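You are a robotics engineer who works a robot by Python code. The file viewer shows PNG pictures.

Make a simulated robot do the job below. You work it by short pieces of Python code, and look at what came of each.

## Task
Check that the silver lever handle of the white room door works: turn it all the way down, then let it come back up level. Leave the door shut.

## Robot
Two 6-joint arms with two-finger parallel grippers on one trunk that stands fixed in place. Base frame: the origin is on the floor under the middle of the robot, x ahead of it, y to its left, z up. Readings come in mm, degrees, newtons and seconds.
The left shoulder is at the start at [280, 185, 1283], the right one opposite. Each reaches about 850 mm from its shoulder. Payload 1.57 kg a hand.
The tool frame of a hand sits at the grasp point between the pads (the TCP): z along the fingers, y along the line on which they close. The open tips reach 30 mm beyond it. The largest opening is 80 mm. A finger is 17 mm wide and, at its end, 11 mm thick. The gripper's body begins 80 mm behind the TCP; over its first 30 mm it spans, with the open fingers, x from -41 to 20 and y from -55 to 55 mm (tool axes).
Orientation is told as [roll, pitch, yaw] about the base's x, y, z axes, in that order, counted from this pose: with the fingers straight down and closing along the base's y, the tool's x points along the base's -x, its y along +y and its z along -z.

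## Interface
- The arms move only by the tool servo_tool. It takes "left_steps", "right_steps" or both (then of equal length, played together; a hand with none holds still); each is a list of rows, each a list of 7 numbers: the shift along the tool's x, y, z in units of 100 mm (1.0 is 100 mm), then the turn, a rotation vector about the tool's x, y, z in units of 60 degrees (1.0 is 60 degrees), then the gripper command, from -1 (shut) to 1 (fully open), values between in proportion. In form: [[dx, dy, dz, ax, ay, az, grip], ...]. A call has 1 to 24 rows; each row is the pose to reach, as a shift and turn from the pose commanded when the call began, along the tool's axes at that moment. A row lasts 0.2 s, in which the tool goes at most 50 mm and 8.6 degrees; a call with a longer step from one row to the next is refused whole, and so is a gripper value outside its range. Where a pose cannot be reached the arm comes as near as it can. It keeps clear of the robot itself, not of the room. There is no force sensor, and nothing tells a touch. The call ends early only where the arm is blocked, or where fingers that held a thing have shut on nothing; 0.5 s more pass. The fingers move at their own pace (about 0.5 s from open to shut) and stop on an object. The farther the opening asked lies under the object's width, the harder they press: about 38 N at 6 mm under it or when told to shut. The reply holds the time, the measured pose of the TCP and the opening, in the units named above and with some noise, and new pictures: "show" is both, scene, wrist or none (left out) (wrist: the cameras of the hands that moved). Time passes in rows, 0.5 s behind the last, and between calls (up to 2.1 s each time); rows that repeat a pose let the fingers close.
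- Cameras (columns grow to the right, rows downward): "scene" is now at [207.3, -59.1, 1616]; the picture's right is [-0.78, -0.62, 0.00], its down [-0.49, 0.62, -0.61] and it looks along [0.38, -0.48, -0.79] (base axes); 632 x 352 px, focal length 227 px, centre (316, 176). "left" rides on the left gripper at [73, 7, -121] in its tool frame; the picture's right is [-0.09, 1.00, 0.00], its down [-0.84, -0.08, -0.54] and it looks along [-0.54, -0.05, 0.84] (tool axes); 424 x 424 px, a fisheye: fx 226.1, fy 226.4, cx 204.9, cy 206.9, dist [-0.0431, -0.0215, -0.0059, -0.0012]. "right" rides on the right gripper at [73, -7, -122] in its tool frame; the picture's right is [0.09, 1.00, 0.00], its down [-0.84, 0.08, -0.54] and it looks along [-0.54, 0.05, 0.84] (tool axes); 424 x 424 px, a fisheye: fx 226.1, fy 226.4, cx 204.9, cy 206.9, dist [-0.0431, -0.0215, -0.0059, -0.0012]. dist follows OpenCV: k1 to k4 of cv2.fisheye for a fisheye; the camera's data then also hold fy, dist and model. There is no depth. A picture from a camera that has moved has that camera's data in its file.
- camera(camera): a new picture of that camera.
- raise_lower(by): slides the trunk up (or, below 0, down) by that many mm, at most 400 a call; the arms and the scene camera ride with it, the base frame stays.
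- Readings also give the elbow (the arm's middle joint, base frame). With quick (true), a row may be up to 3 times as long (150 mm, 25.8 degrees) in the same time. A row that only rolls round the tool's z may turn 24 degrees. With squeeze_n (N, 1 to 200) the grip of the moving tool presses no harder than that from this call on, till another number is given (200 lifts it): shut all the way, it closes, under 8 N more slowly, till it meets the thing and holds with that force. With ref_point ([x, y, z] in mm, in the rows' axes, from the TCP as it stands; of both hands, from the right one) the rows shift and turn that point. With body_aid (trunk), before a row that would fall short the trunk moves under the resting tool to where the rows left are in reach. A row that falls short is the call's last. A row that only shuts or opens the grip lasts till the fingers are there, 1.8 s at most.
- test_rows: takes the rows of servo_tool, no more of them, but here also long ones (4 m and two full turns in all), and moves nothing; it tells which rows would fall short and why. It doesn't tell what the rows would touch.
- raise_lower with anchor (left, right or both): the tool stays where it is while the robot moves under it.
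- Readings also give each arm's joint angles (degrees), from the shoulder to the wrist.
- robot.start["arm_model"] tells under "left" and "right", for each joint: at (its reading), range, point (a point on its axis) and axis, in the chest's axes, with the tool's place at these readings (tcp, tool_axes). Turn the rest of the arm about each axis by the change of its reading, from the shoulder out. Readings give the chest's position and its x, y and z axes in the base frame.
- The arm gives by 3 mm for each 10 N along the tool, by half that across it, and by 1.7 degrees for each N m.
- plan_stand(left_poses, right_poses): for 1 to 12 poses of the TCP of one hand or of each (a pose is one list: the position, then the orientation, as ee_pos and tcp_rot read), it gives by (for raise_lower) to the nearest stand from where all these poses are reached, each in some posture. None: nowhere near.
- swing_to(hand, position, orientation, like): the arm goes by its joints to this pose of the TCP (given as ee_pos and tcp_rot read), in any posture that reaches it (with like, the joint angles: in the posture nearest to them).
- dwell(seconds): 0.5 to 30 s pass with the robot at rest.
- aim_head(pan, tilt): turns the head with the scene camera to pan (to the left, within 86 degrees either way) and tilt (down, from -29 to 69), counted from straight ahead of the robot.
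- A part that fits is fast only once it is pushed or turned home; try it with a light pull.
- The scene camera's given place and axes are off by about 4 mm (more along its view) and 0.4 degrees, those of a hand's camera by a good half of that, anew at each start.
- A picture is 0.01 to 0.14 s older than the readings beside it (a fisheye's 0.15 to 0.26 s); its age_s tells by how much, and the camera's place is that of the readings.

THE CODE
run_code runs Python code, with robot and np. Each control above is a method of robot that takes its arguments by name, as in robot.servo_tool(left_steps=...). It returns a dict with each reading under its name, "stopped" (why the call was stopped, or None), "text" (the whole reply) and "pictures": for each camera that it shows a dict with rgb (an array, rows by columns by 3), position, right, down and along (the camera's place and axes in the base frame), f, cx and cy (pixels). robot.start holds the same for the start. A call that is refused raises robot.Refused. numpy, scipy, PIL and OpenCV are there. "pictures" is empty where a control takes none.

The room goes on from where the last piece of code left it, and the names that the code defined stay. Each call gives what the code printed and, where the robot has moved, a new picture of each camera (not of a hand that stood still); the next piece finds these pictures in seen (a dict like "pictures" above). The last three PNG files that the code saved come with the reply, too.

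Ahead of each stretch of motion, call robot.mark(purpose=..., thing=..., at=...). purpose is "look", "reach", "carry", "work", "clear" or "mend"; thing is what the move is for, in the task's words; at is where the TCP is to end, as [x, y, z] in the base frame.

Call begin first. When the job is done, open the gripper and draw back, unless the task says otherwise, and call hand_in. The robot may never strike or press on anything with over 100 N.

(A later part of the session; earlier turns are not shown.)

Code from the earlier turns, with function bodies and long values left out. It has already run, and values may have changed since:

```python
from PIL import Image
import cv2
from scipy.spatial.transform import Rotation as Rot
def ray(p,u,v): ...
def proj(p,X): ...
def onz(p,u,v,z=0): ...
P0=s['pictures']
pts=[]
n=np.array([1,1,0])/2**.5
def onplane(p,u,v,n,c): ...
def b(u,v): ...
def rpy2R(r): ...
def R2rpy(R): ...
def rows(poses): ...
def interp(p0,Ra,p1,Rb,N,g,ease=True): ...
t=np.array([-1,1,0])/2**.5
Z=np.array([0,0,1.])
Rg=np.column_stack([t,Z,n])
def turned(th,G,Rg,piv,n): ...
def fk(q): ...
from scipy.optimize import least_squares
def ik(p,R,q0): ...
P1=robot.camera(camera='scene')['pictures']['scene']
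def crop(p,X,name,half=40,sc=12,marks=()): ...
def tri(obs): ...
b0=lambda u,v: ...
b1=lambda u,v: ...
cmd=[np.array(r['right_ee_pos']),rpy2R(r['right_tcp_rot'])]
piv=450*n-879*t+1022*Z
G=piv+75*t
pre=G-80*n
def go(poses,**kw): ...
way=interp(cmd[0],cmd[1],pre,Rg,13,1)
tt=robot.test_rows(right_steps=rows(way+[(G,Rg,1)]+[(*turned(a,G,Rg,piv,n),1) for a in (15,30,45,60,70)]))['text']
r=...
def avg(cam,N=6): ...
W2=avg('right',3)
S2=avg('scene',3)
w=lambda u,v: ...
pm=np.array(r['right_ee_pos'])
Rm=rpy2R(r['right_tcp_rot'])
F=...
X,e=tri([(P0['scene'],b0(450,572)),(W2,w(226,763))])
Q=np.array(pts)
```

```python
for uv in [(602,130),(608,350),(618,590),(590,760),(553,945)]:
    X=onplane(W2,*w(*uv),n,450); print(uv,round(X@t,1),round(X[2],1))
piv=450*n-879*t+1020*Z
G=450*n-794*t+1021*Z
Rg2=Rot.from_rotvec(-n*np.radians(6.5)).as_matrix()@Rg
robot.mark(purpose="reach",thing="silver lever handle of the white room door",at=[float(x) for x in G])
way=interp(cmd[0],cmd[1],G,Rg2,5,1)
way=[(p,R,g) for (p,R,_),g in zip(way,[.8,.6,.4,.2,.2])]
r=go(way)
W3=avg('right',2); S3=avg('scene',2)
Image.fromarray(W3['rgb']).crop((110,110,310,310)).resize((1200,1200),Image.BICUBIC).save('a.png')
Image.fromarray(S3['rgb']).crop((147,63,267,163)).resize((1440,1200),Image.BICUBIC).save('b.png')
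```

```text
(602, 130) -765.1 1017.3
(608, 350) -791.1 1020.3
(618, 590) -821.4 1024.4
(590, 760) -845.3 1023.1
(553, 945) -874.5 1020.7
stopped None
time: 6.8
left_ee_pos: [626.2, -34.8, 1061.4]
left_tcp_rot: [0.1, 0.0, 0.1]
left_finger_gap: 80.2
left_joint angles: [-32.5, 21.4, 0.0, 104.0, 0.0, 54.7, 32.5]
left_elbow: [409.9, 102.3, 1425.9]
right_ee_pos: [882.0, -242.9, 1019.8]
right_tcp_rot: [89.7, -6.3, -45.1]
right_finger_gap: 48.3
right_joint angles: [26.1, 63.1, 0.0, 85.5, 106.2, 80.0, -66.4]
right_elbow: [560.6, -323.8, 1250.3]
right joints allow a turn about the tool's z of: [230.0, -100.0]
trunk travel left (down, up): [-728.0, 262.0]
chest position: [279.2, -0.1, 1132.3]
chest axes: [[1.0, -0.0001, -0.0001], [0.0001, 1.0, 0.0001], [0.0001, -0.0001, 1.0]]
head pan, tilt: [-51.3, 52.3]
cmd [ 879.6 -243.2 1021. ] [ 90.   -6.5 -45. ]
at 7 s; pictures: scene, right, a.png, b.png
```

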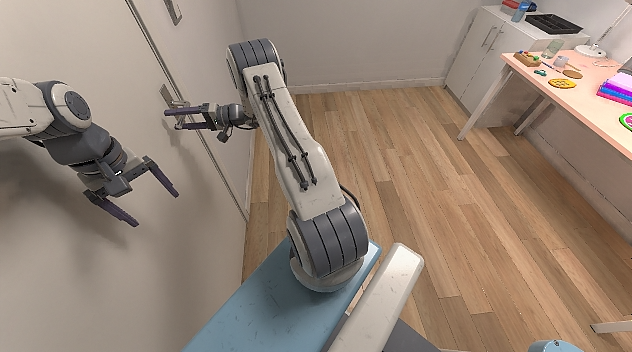

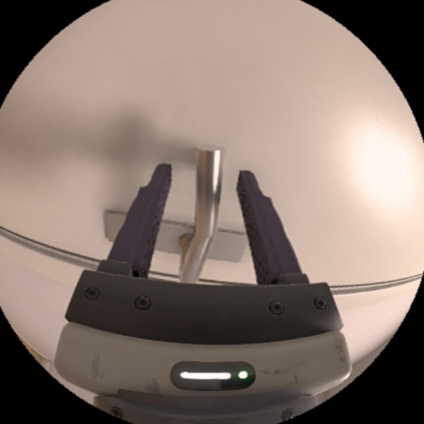

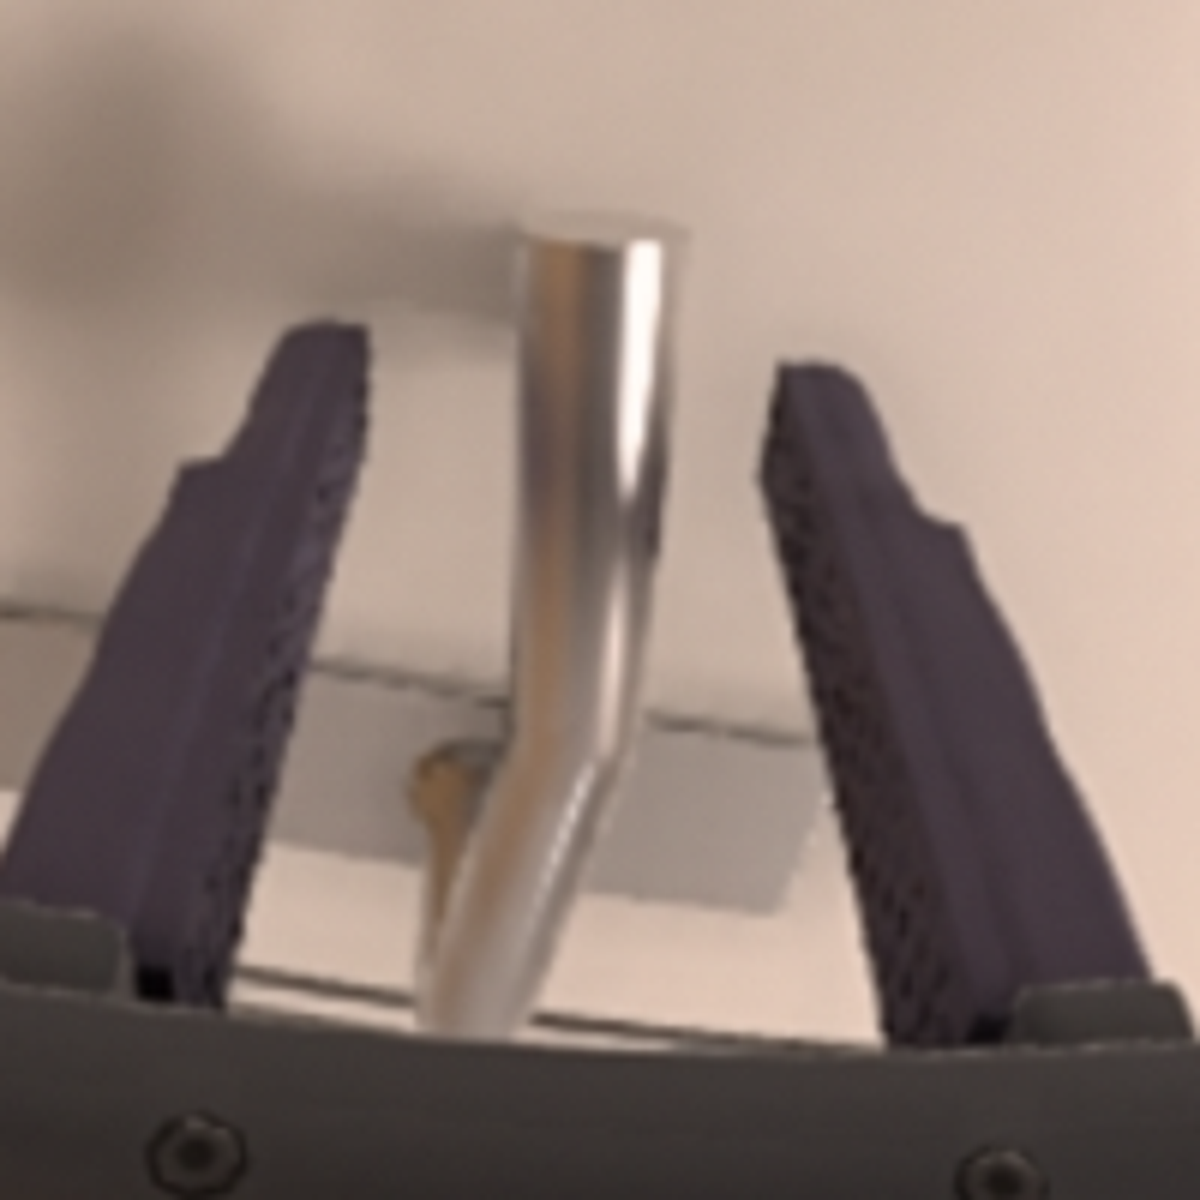

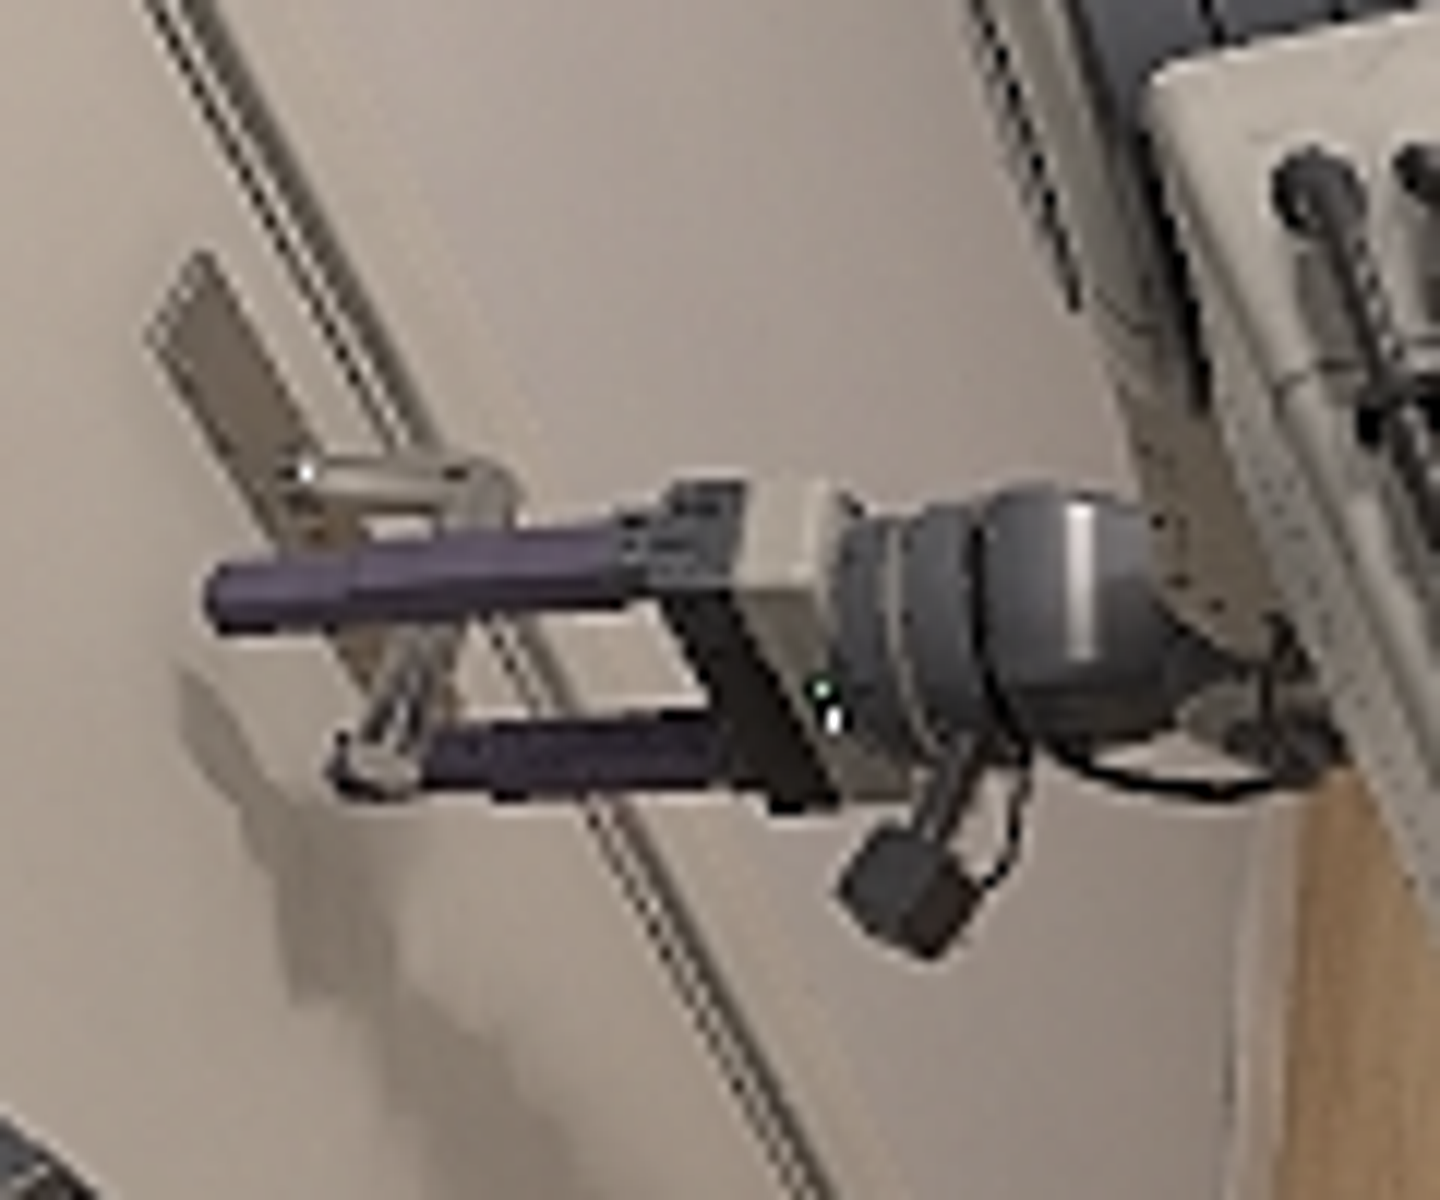

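```python
w3=lambda u,v:(110+u/6,110+v/6)
F={'TR':((892,925),(778,913),(203,245)),'bend':((618,600),(572,750),(452,585)),'tip':((602,125),(603,228),(382,762))}
for k,(a,bq,cq) in F.items():
    X,e=tri([(W2,w(*a)),(W3,w3(*bq))]); print(k,e,'n',round(X@n,1),'t',round(X@t,1),'z',round(X[2],1))
    X,e=tri([(W2,w(*a)),(W3,w3(*bq)),(S3,b1(*cq))]); print('   ',e,'n',round(X@n,1),'t',round(X@t,1),'z',round(X[2],1))
for nn in (500,505):
  for uv in [(462,790),(480,700),(420,865),(778,913)]:
    X=onplane(W3,*w3(*uv),n,nn); print(nn,uv,round(X@t,1),round(X[2],1))
pm=np.array(r['right_ee_pos']);print((proj(W3,pm)-110)*6)
for uv in [(603,228),(590,520),(572,750)]:
    X=onplane(W3,*w3(*uv),n,451); print(uv,round(X@t,1),round(X[2],1))
```

```text
TR [1.5, 1.5] n 518.5 t -912.4 z 1085.5
    [2.3, 2.5, 0.5] n 505.0 t -901.4 z 1080.8
bend [0.6, 0.6] n 454.0 t -824.3 z 1025.3
    [0.9, 1.9, 2.2] n 448.8 t -822.2 z 1025.4
tip [0.2, 0.2] n 480.2 t -769.3 z 1017.9
    [1.5, 2.5, 1.1] n 455.3 t -763.9 z 1016.9
500 (462, 790) -874.4 1017.4
500 (480, 700) -854.8 1017.2
500 (420, 865) -893.7 1012.8
500 (778, 913) -893.0 1078.8
505 (462, 790) -878.8 1017.8
505 (480, 700) -858.7 1017.6
505 (420, 865) -898.7 1013.1
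505 (778, 913) -898.0 1080.9
[570.83462203 548.44793284]
(603, 228) -760.1 1015.5
(590, 520) -791.1 1020.9
(572, 750) -821.6 1025.4
at 7 s; pictures: none, as the robot has not moved
```

```python
piv=450*n-879.5*t+1019.5*Z
def rep(rr):
    pm=np.array(rr['right_ee_pos']);Rm=rpy2R(rr['right_tcp_rot'])
    d=pm-piv; d0=G-piv
    ang=-np.degrees(np.arctan2(d[2],d@t)-np.arctan2(d0[2],d0@t))
    print('pos angle %.1f radius %.1f n %.1f'%(ang,np.hypot(d[2],d@t),pm@n),'err tool',(cmd[1].T@(pm-cmd[0])).round(1),'rot err',Rot.from_matrix(cmd[1].T@Rm).as_rotvec(degrees=True).round(2),'gap',rr['right_finger_gap'],'stopped',rr['stopped'],'time',rr['time'])
def go(poses,**kw):
    rr=robot.servo_tool(right_steps=rows(poses),**kw)
    cmd[0]=poses[-1][0].copy(); cmd[1]=poses[-1][1].copy()
    rep(rr)
    if rr['stopped']: print(rr['text'])
    return rr
rep(r)
r=go([(G,Rg2,-1)])
if 10<r['right_finger_gap']<24 and not r['stopped']:
    robot.mark(purpose="work",thing="silver lever handle of the white room door",at=[float(x) for x in turned(40,G,Rg2,piv,n)[0]])
    r=go([(*turned(a,G,Rg2,piv,n),-1) for a in (3,8,13,18,22,25)])
def snap():
    W=avg('right',1); S=avg('scene',1)
    Image.fromarray(W['rgb']).crop((110,110,310,310)).resize((1000,1000),Image.BICUBIC).save('a.png')
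    Image.fromarray(S['rgb']).crop((147,63,267,163)).resize((1200,1000),Image.BICUBIC).save('b.png')
    return W,S
W4,S4=snap()
```

```text
pos angle 0.8 radius 84.1 n 451.9 err tool [-1.3 -1.4  1.9] rot err [ 0.31 -0.1   0.2 ] gap 48.3 stopped None time 6.8
pos angle 0.3 radius 85.1 n 451.3 err tool [-0.4 -0.5  1.3] rot err [ 0.2 -0.  -0.7] gap 15.9 stopped None time 7.6
pos angle 23.4 radius 86.0 n 451.7 err tool [0.1 2.4 1.7] rot err [ 0.3 -0.  -0.1] gap 15.6 stopped None time 9.3
at 9 s; pictures: scene, right, a.png, b.png
```

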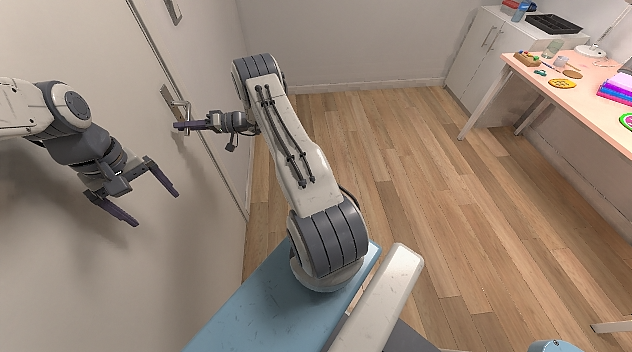

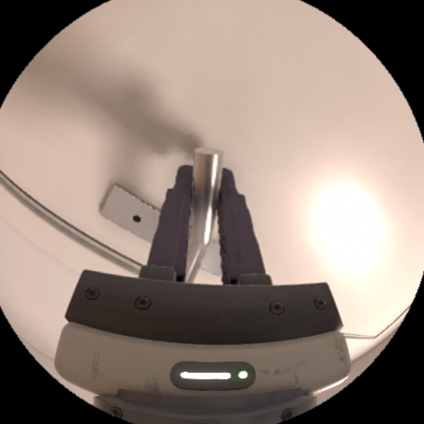

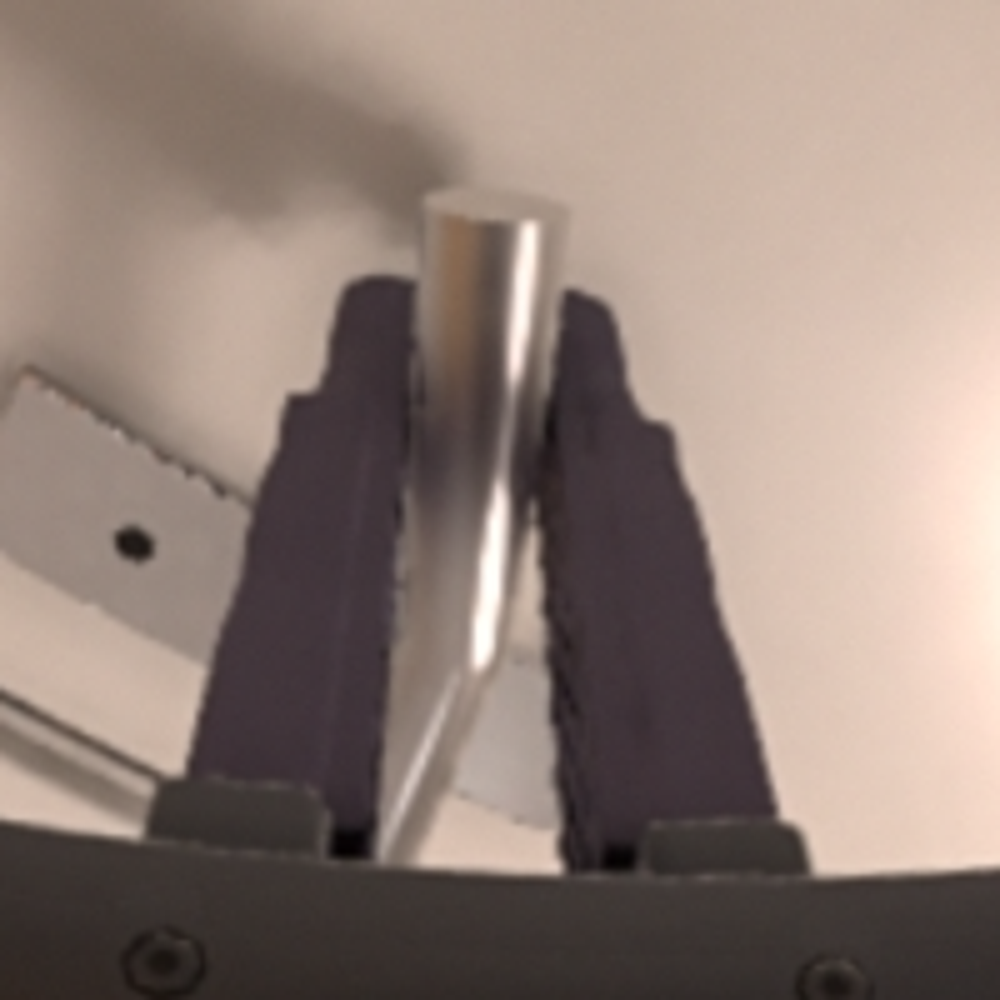

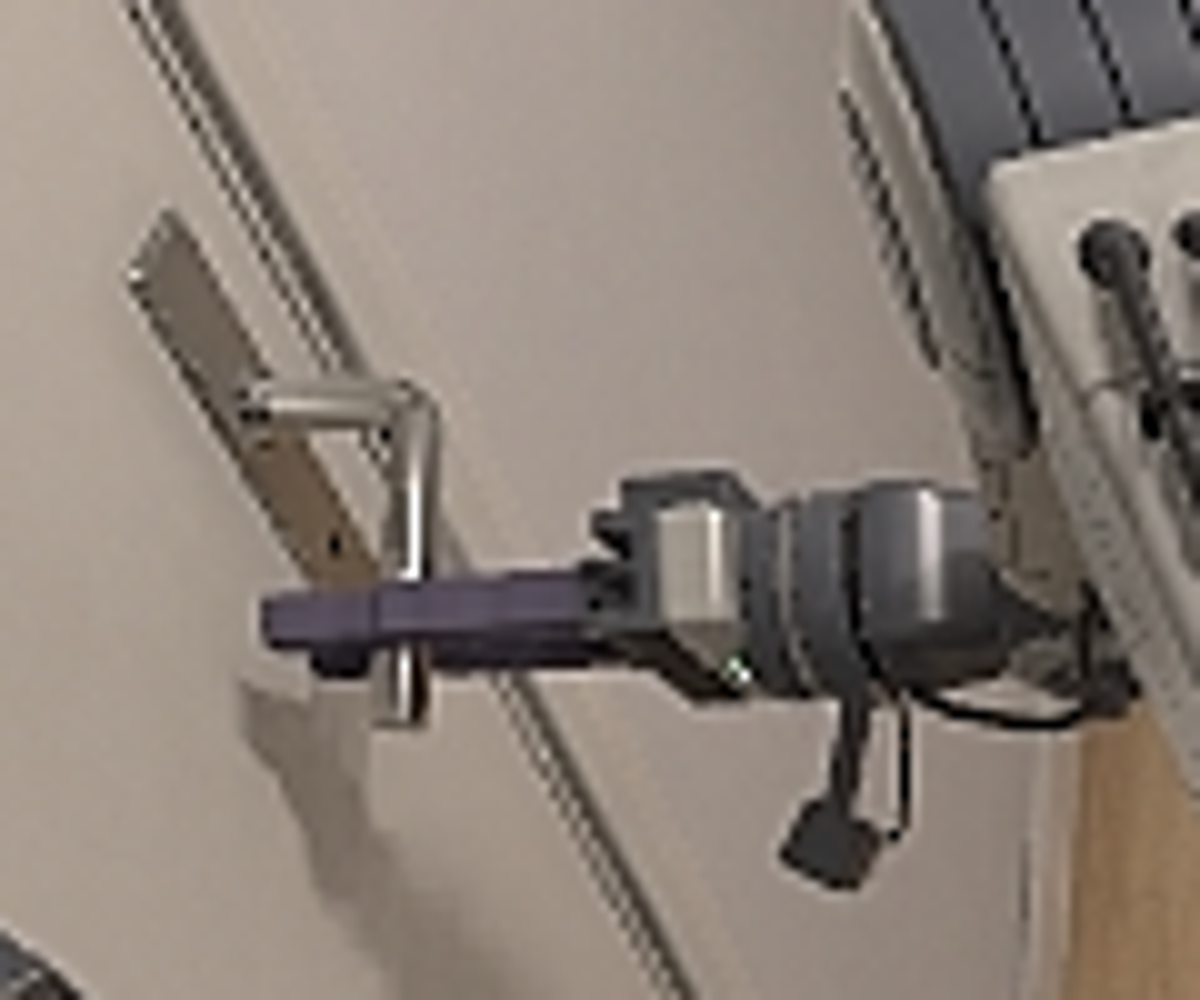

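```python
def mang(rr):
    d=np.array(rr['right_ee_pos'])-piv; d0=G-piv
    return -np.degrees(np.arctan2(d[2],d@t)-np.arctan2(d0[2],d0@t))
th=25; m=mang(r)
while th<62:
    nt=m+6.0
    r=go([(*turned(nt,G,Rg2,piv,n),-1)])
    m2=mang(r); print('  cmd',round(nt,1),'gain',round(m2-m,1),'of',round(nt-th,1))
    done=(m2-m)<0.5*(nt-th) or r['stopped'] or r['right_finger_gap']>17.5
    th=nt; m=m2
    if done: break
W5,S5=snap()
```

```text
pos angle 28.5 radius 85.5 n 451.3 err tool [-0.2  1.3  1.3] rot err [ 0.26 -0.08 -0.57] gap 15.6 stopped None time 9.9
  cmd 29.4 gain 5.1 of 4.4
pos angle 33.7 radius 84.6 n 449.9 err tool [-1.1  1.1 -0.1] rot err [ 0.03  0.07 -0.47] gap 15.6 stopped None time 10.5
  cmd 34.5 gain 5.2 of 5.1
pos angle 38.3 radius 85.3 n 450.2 err tool [-0.5  2.   0.2] rot err [ 0.2 -0.  -0.1] gap 15.6 stopped None time 11.1
  cmd 39.7 gain 4.6 of 5.2
pos angle 39.8 radius 84.6 n 452.3 err tool [-2.1  6.4  2.3] rot err [-0.65 -0.14  1.43] gap 16.0 stopped None time 11.7
  cmd 44.3 gain 1.5 of 4.6
at 12 s; pictures: scene, right, a.png, b.png
```

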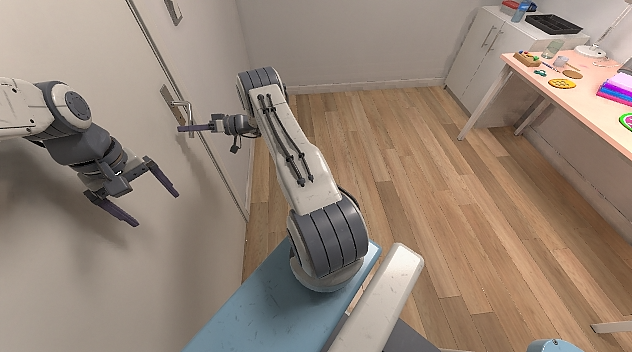

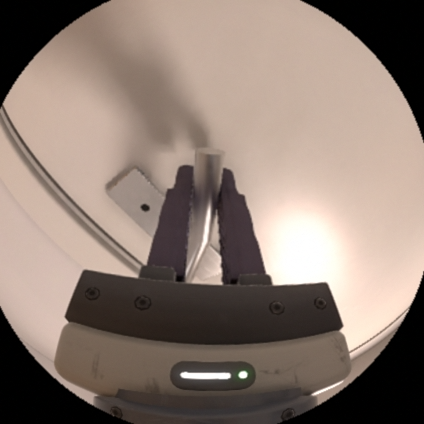

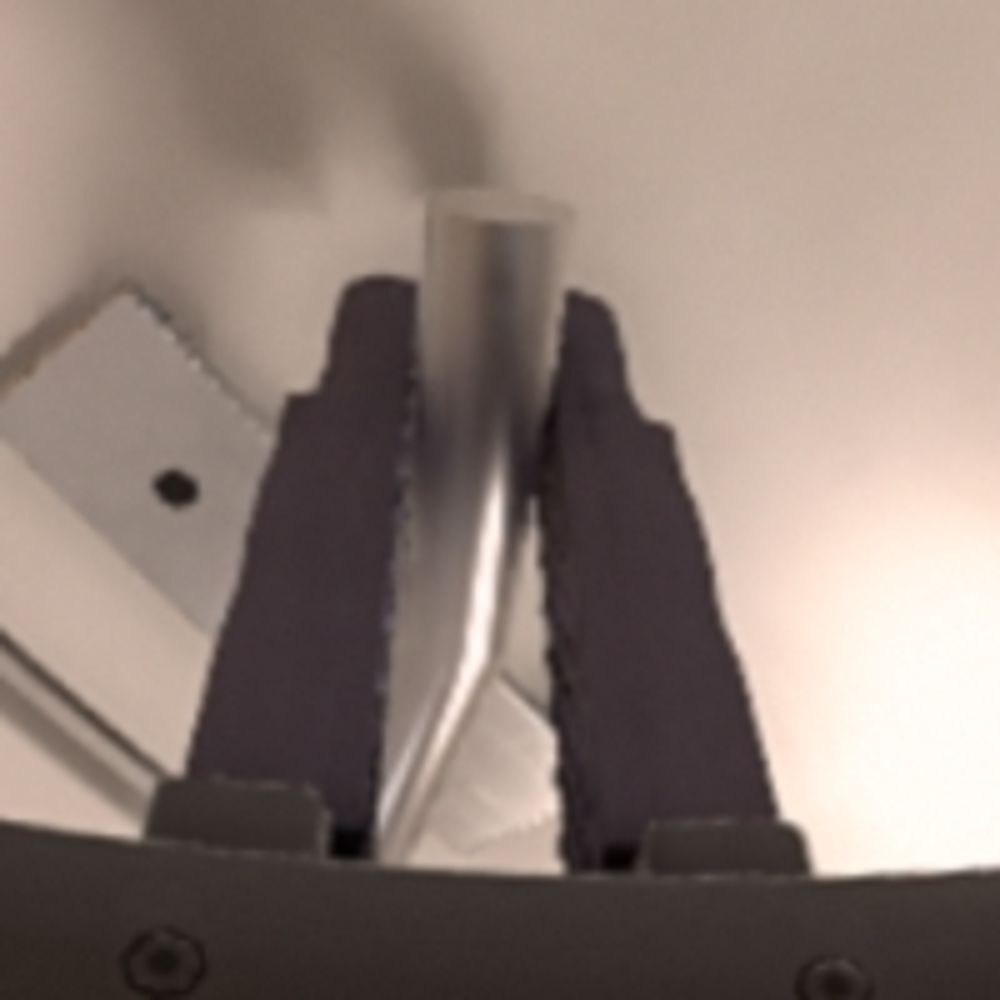

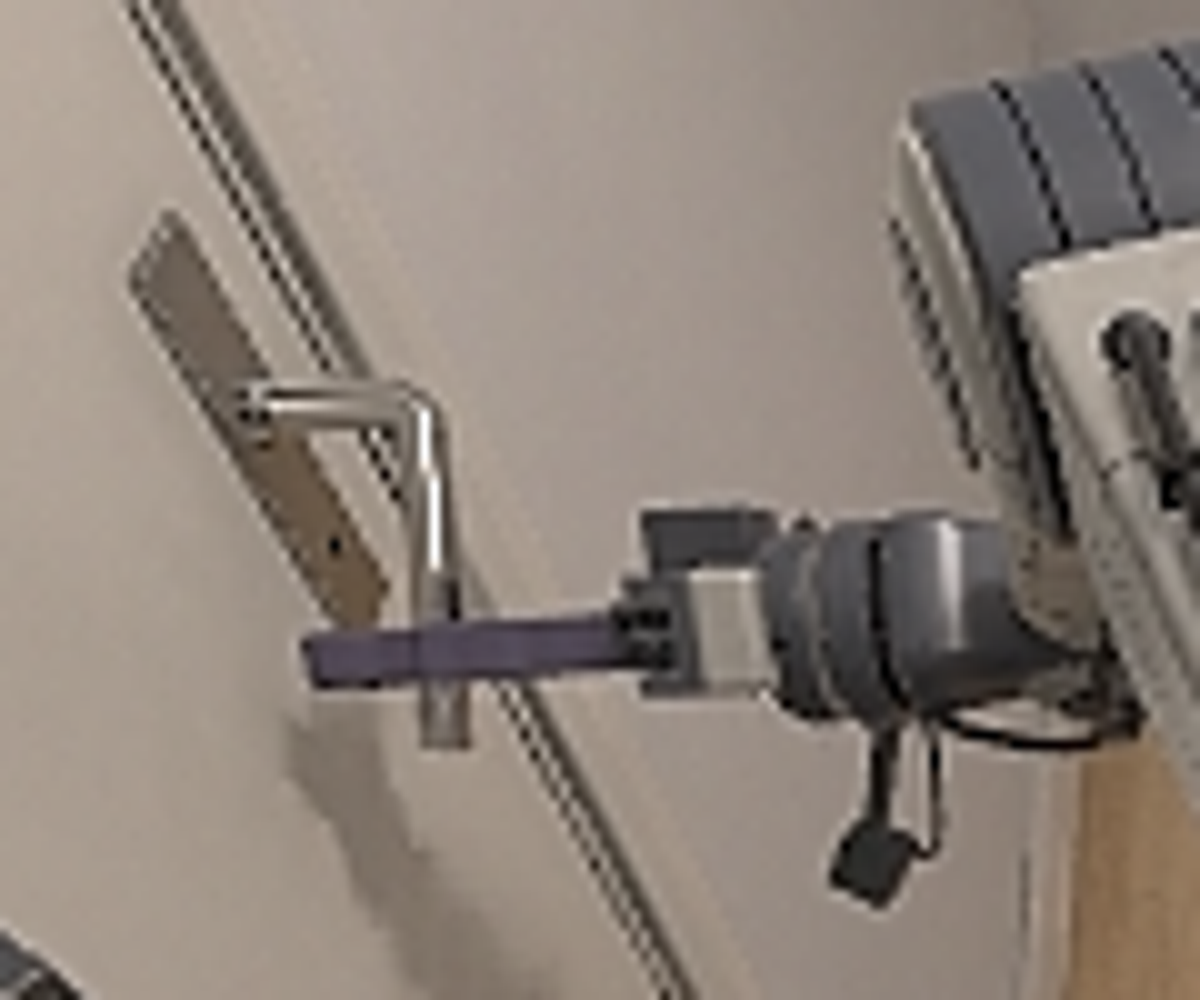

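```python
for i in range(4):
    rr=robot.camera(camera='right')
    if 'right_ee_pos' in rr: rep(rr)
    else: print(rr['text'], rr['pictures']['right']['position'])
w5=lambda u,v:(110+u/5,110+v/5)
for nm,W,tip,key in [('25',W4,(497,205),(134,544)),('44',W5,(500,207),(177,488))]:
    a=onplane(W,*w5(*tip),n,454); k=onplane(W,*w5(*key),n,505)
    print(nm,'tip',round(a@t,1),round(a[2],1),'ang',np.degrees(np.arctan2(a[2]-piv[2],(a-piv)@t)).round(1),'key',round(k@t,1),round(k[2],1))
a=onplane(W3,*w3(603,228),n,454);print(np.degrees(np.arctan2(a[2]-piv[2],(a-piv)@t)).round(1))
```

```text
taken [ 778.7 -312.4  905.7]
taken [ 778.7 -312.4  905.7]
taken [ 778.7 -312.4  905.7]
taken [ 778.7 -312.4  905.7]
25 tip -774.4 970.0 ang -25.2 key -885.2 965.1
44 tip -792.3 943.1 ang -41.2 key -881.4 967.4
-1.8
at 12 s; pictures: none, as the robot has not moved
```

```python
robot.mark(purpose="work",thing="silver lever handle of the white room door",at=[float(x) for x in G])
r=go([(*turned(a,G,Rg2,piv,n),-1) for a in (40,33,26,19,12,6,2,0)])
W6,S6=snap()
```

```text
pos angle -0.0 radius 84.2 n 450.4 err tool [-1.3 -0.1  0.4] rot err [-0.29 -0.1  -1.3 ] gap 15.6 stopped None time 13.7
at 14 s; pictures: scene, right, a.png, b.png
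```

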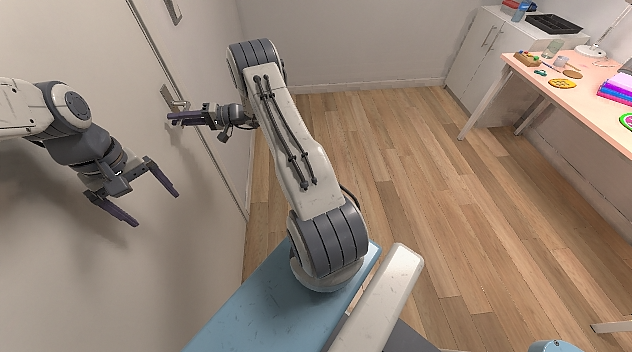

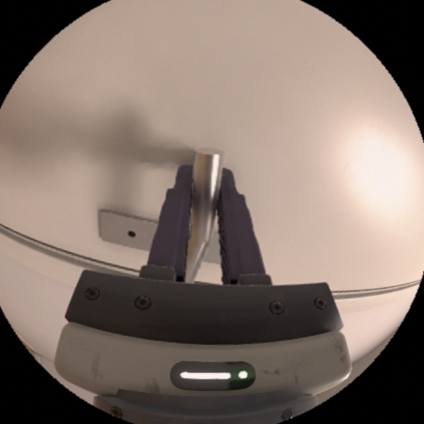

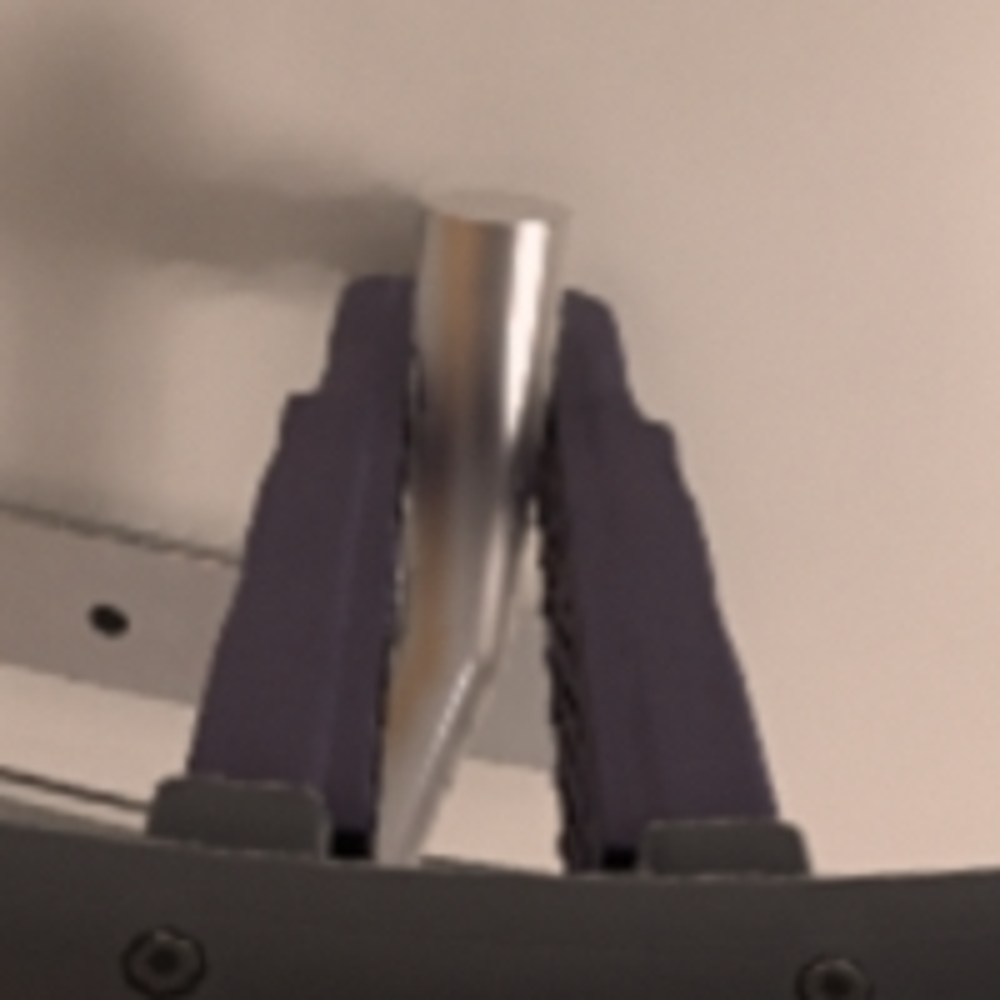

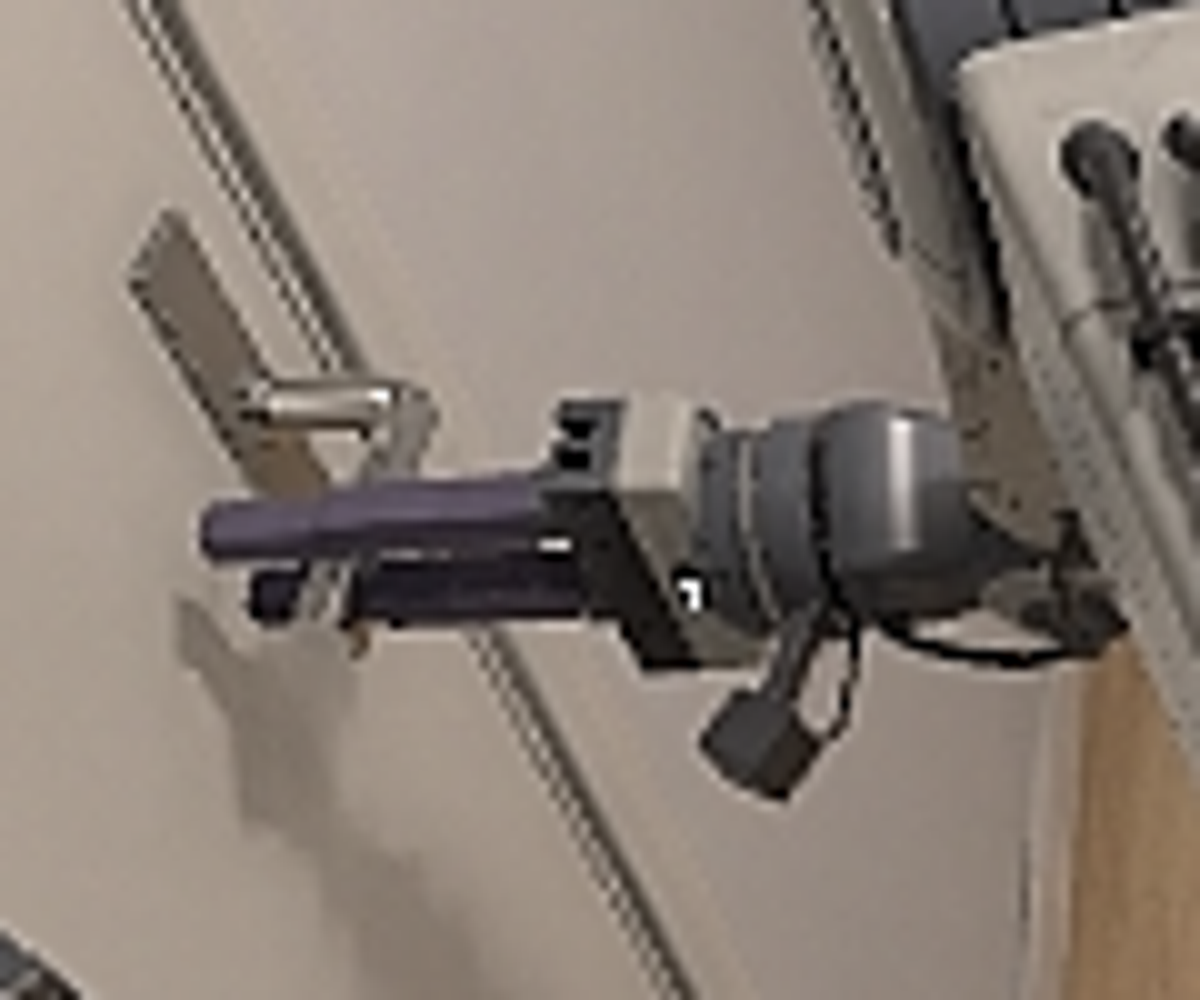

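```python
end=G-150*n
robot.mark(purpose="clear",thing="silver lever handle of the white room door",at=[float(x) for x in end])
r=go([(G,Rg2,0.2)]+[(G-d*n,Rg2,1) for d in (15,50,90,130,150)])
W7=avg('right',2); S7=avg('scene',3)
A=np.hstack([np.array(Image.fromarray(S['rgb']).crop((140,63,220,153)).resize((800,900),Image.BICUBIC)) for S in (S2,S7)])
Image.fromarray(A).save('b.png')
mk=[454.8*n-765.3*t+1017.2*Z,448*n-823*t+1025.5*Z,505*n-882.3*t+965.8*Z,505.6*n-903*t+1080*Z,506.9*n-860.8*t+1081*Z]
crop(W7,mk[1],'a.png',half=60,sc=8,marks=mk)
```

```text
pos angle 1.0 radius 88.0 n 301.6 err tool [ 2.7 -1.2  1.6] rot err [ 0.02 -0.2   0.  ] gap 79.7 stopped None time 15.6
at 16 s; pictures: scene, right, b.png, a.png
```

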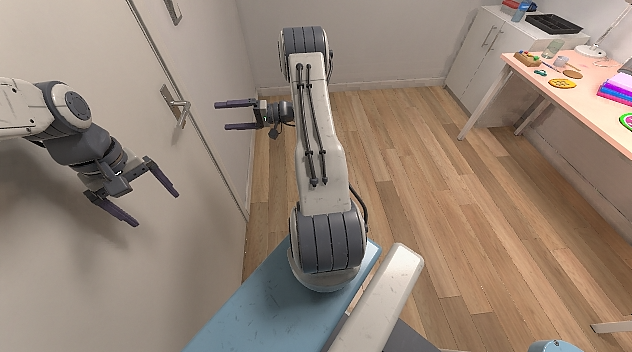

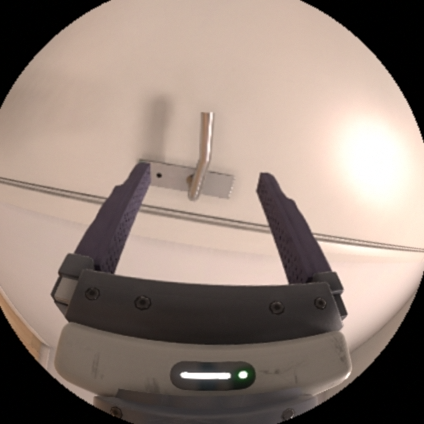

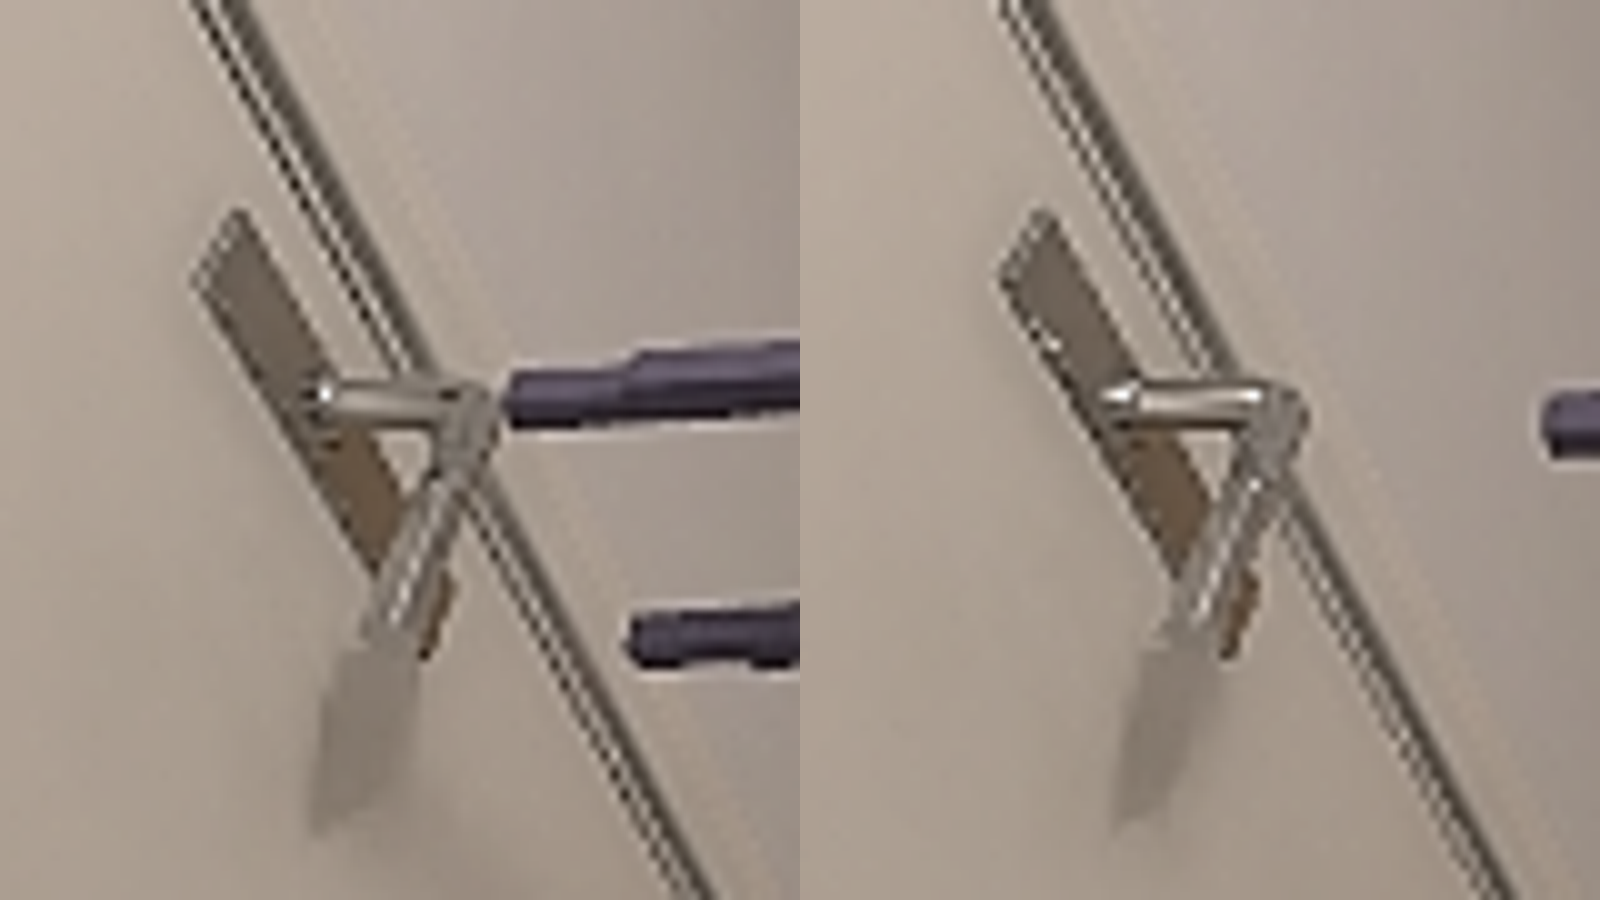

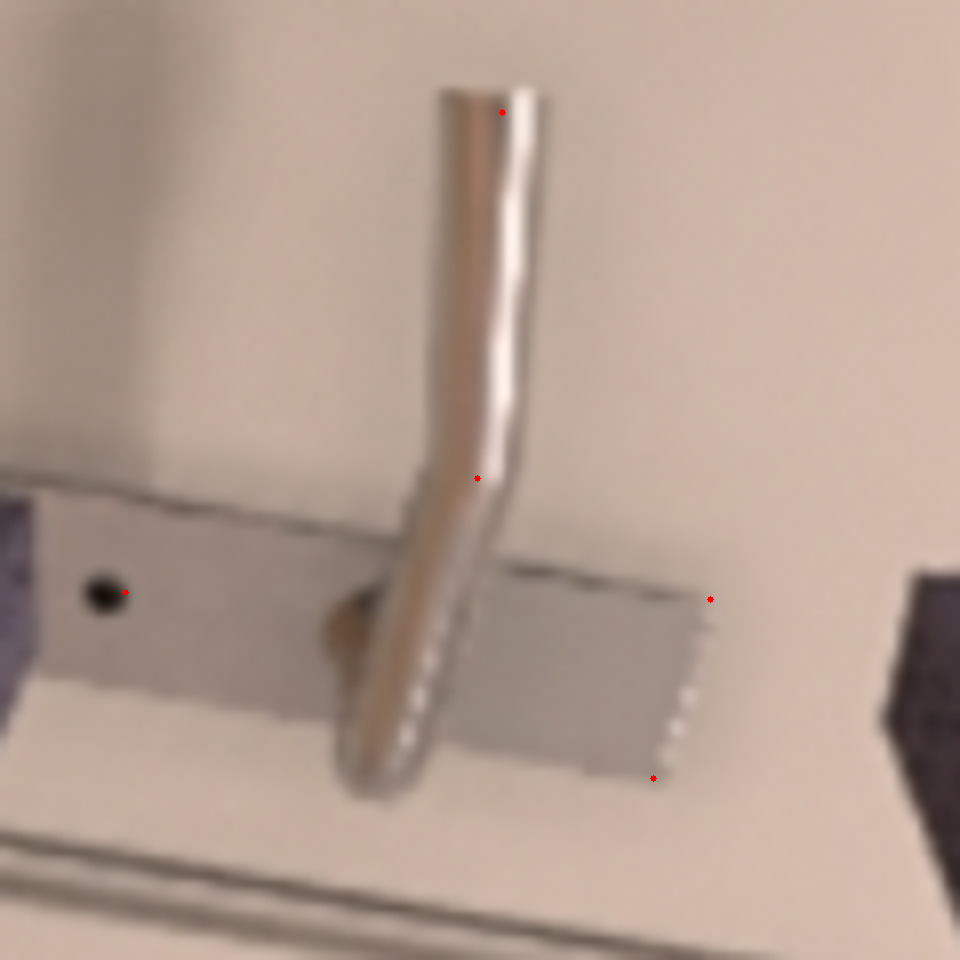

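```python
def shift(Sa,Sb,box,mask=None):
    x0,y0,x1,y1=box
    a=cv2.GaussianBlur(cv2.cvtColor(Sa['rgb'],cv2.COLOR_RGB2GRAY).astype(np.float32),(0,0),1.0)
    b_=cv2.GaussianBlur(cv2.cvtColor(Sb['rgb'],cv2.COLOR_RGB2GRAY).astype(np.float32),(0,0),1.0)
    from scipy.ndimage import map_coordinates
    yy,xx=np.mgrid[y0:y1,x0:x1]
    f=lambda p:(map_coordinates(b_,[yy+p[1],xx+p[0]],order=3)*p[2]-a[y0:y1,x0:x1]).ravel()
    return least_squares(f,[0.1,0.1,1.],diff_step=1e-2).x.round(2)
for nm,S in [('P1',P1),('S3',S3),('S4',S4),('S5',S5),('S6',S6),('S7',S7)]:
    print(nm,'plate',shift(S2,S,(155,80,170,98)),'switch',shift(S2,S,(164,4,188,28)))
X=505*n-880*t+1070*Z; print('px per mm toward room',proj(S2,X-n)-proj(S2,X))
```

```text
P1 plate [-0.17 -0.39  0.99] switch [ 0.01 -0.21  1.  ]
S3 plate [-0.01 -0.    1.  ] switch [-0.02 -0.02  1.  ]
S4 plate [ 0.27 -0.05  1.  ] switch [0.09 0.08 1.  ]
S5 plate [0.29 0.05 0.99] switch [0.38 0.27 1.  ]
S6 plate [ 0.19 -0.22  1.  ] switch [ 0.06 -0.05  1.  ]
S7 plate [ 0.36 -0.33  0.99] switch [0.17 0.05 1.  ]
px per mm toward room [ 0.33400795 -0.01990487]
at 16 s; pictures: none, as the robot has not moved
```

Request:
hand_in()

```text
Handed in.
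```

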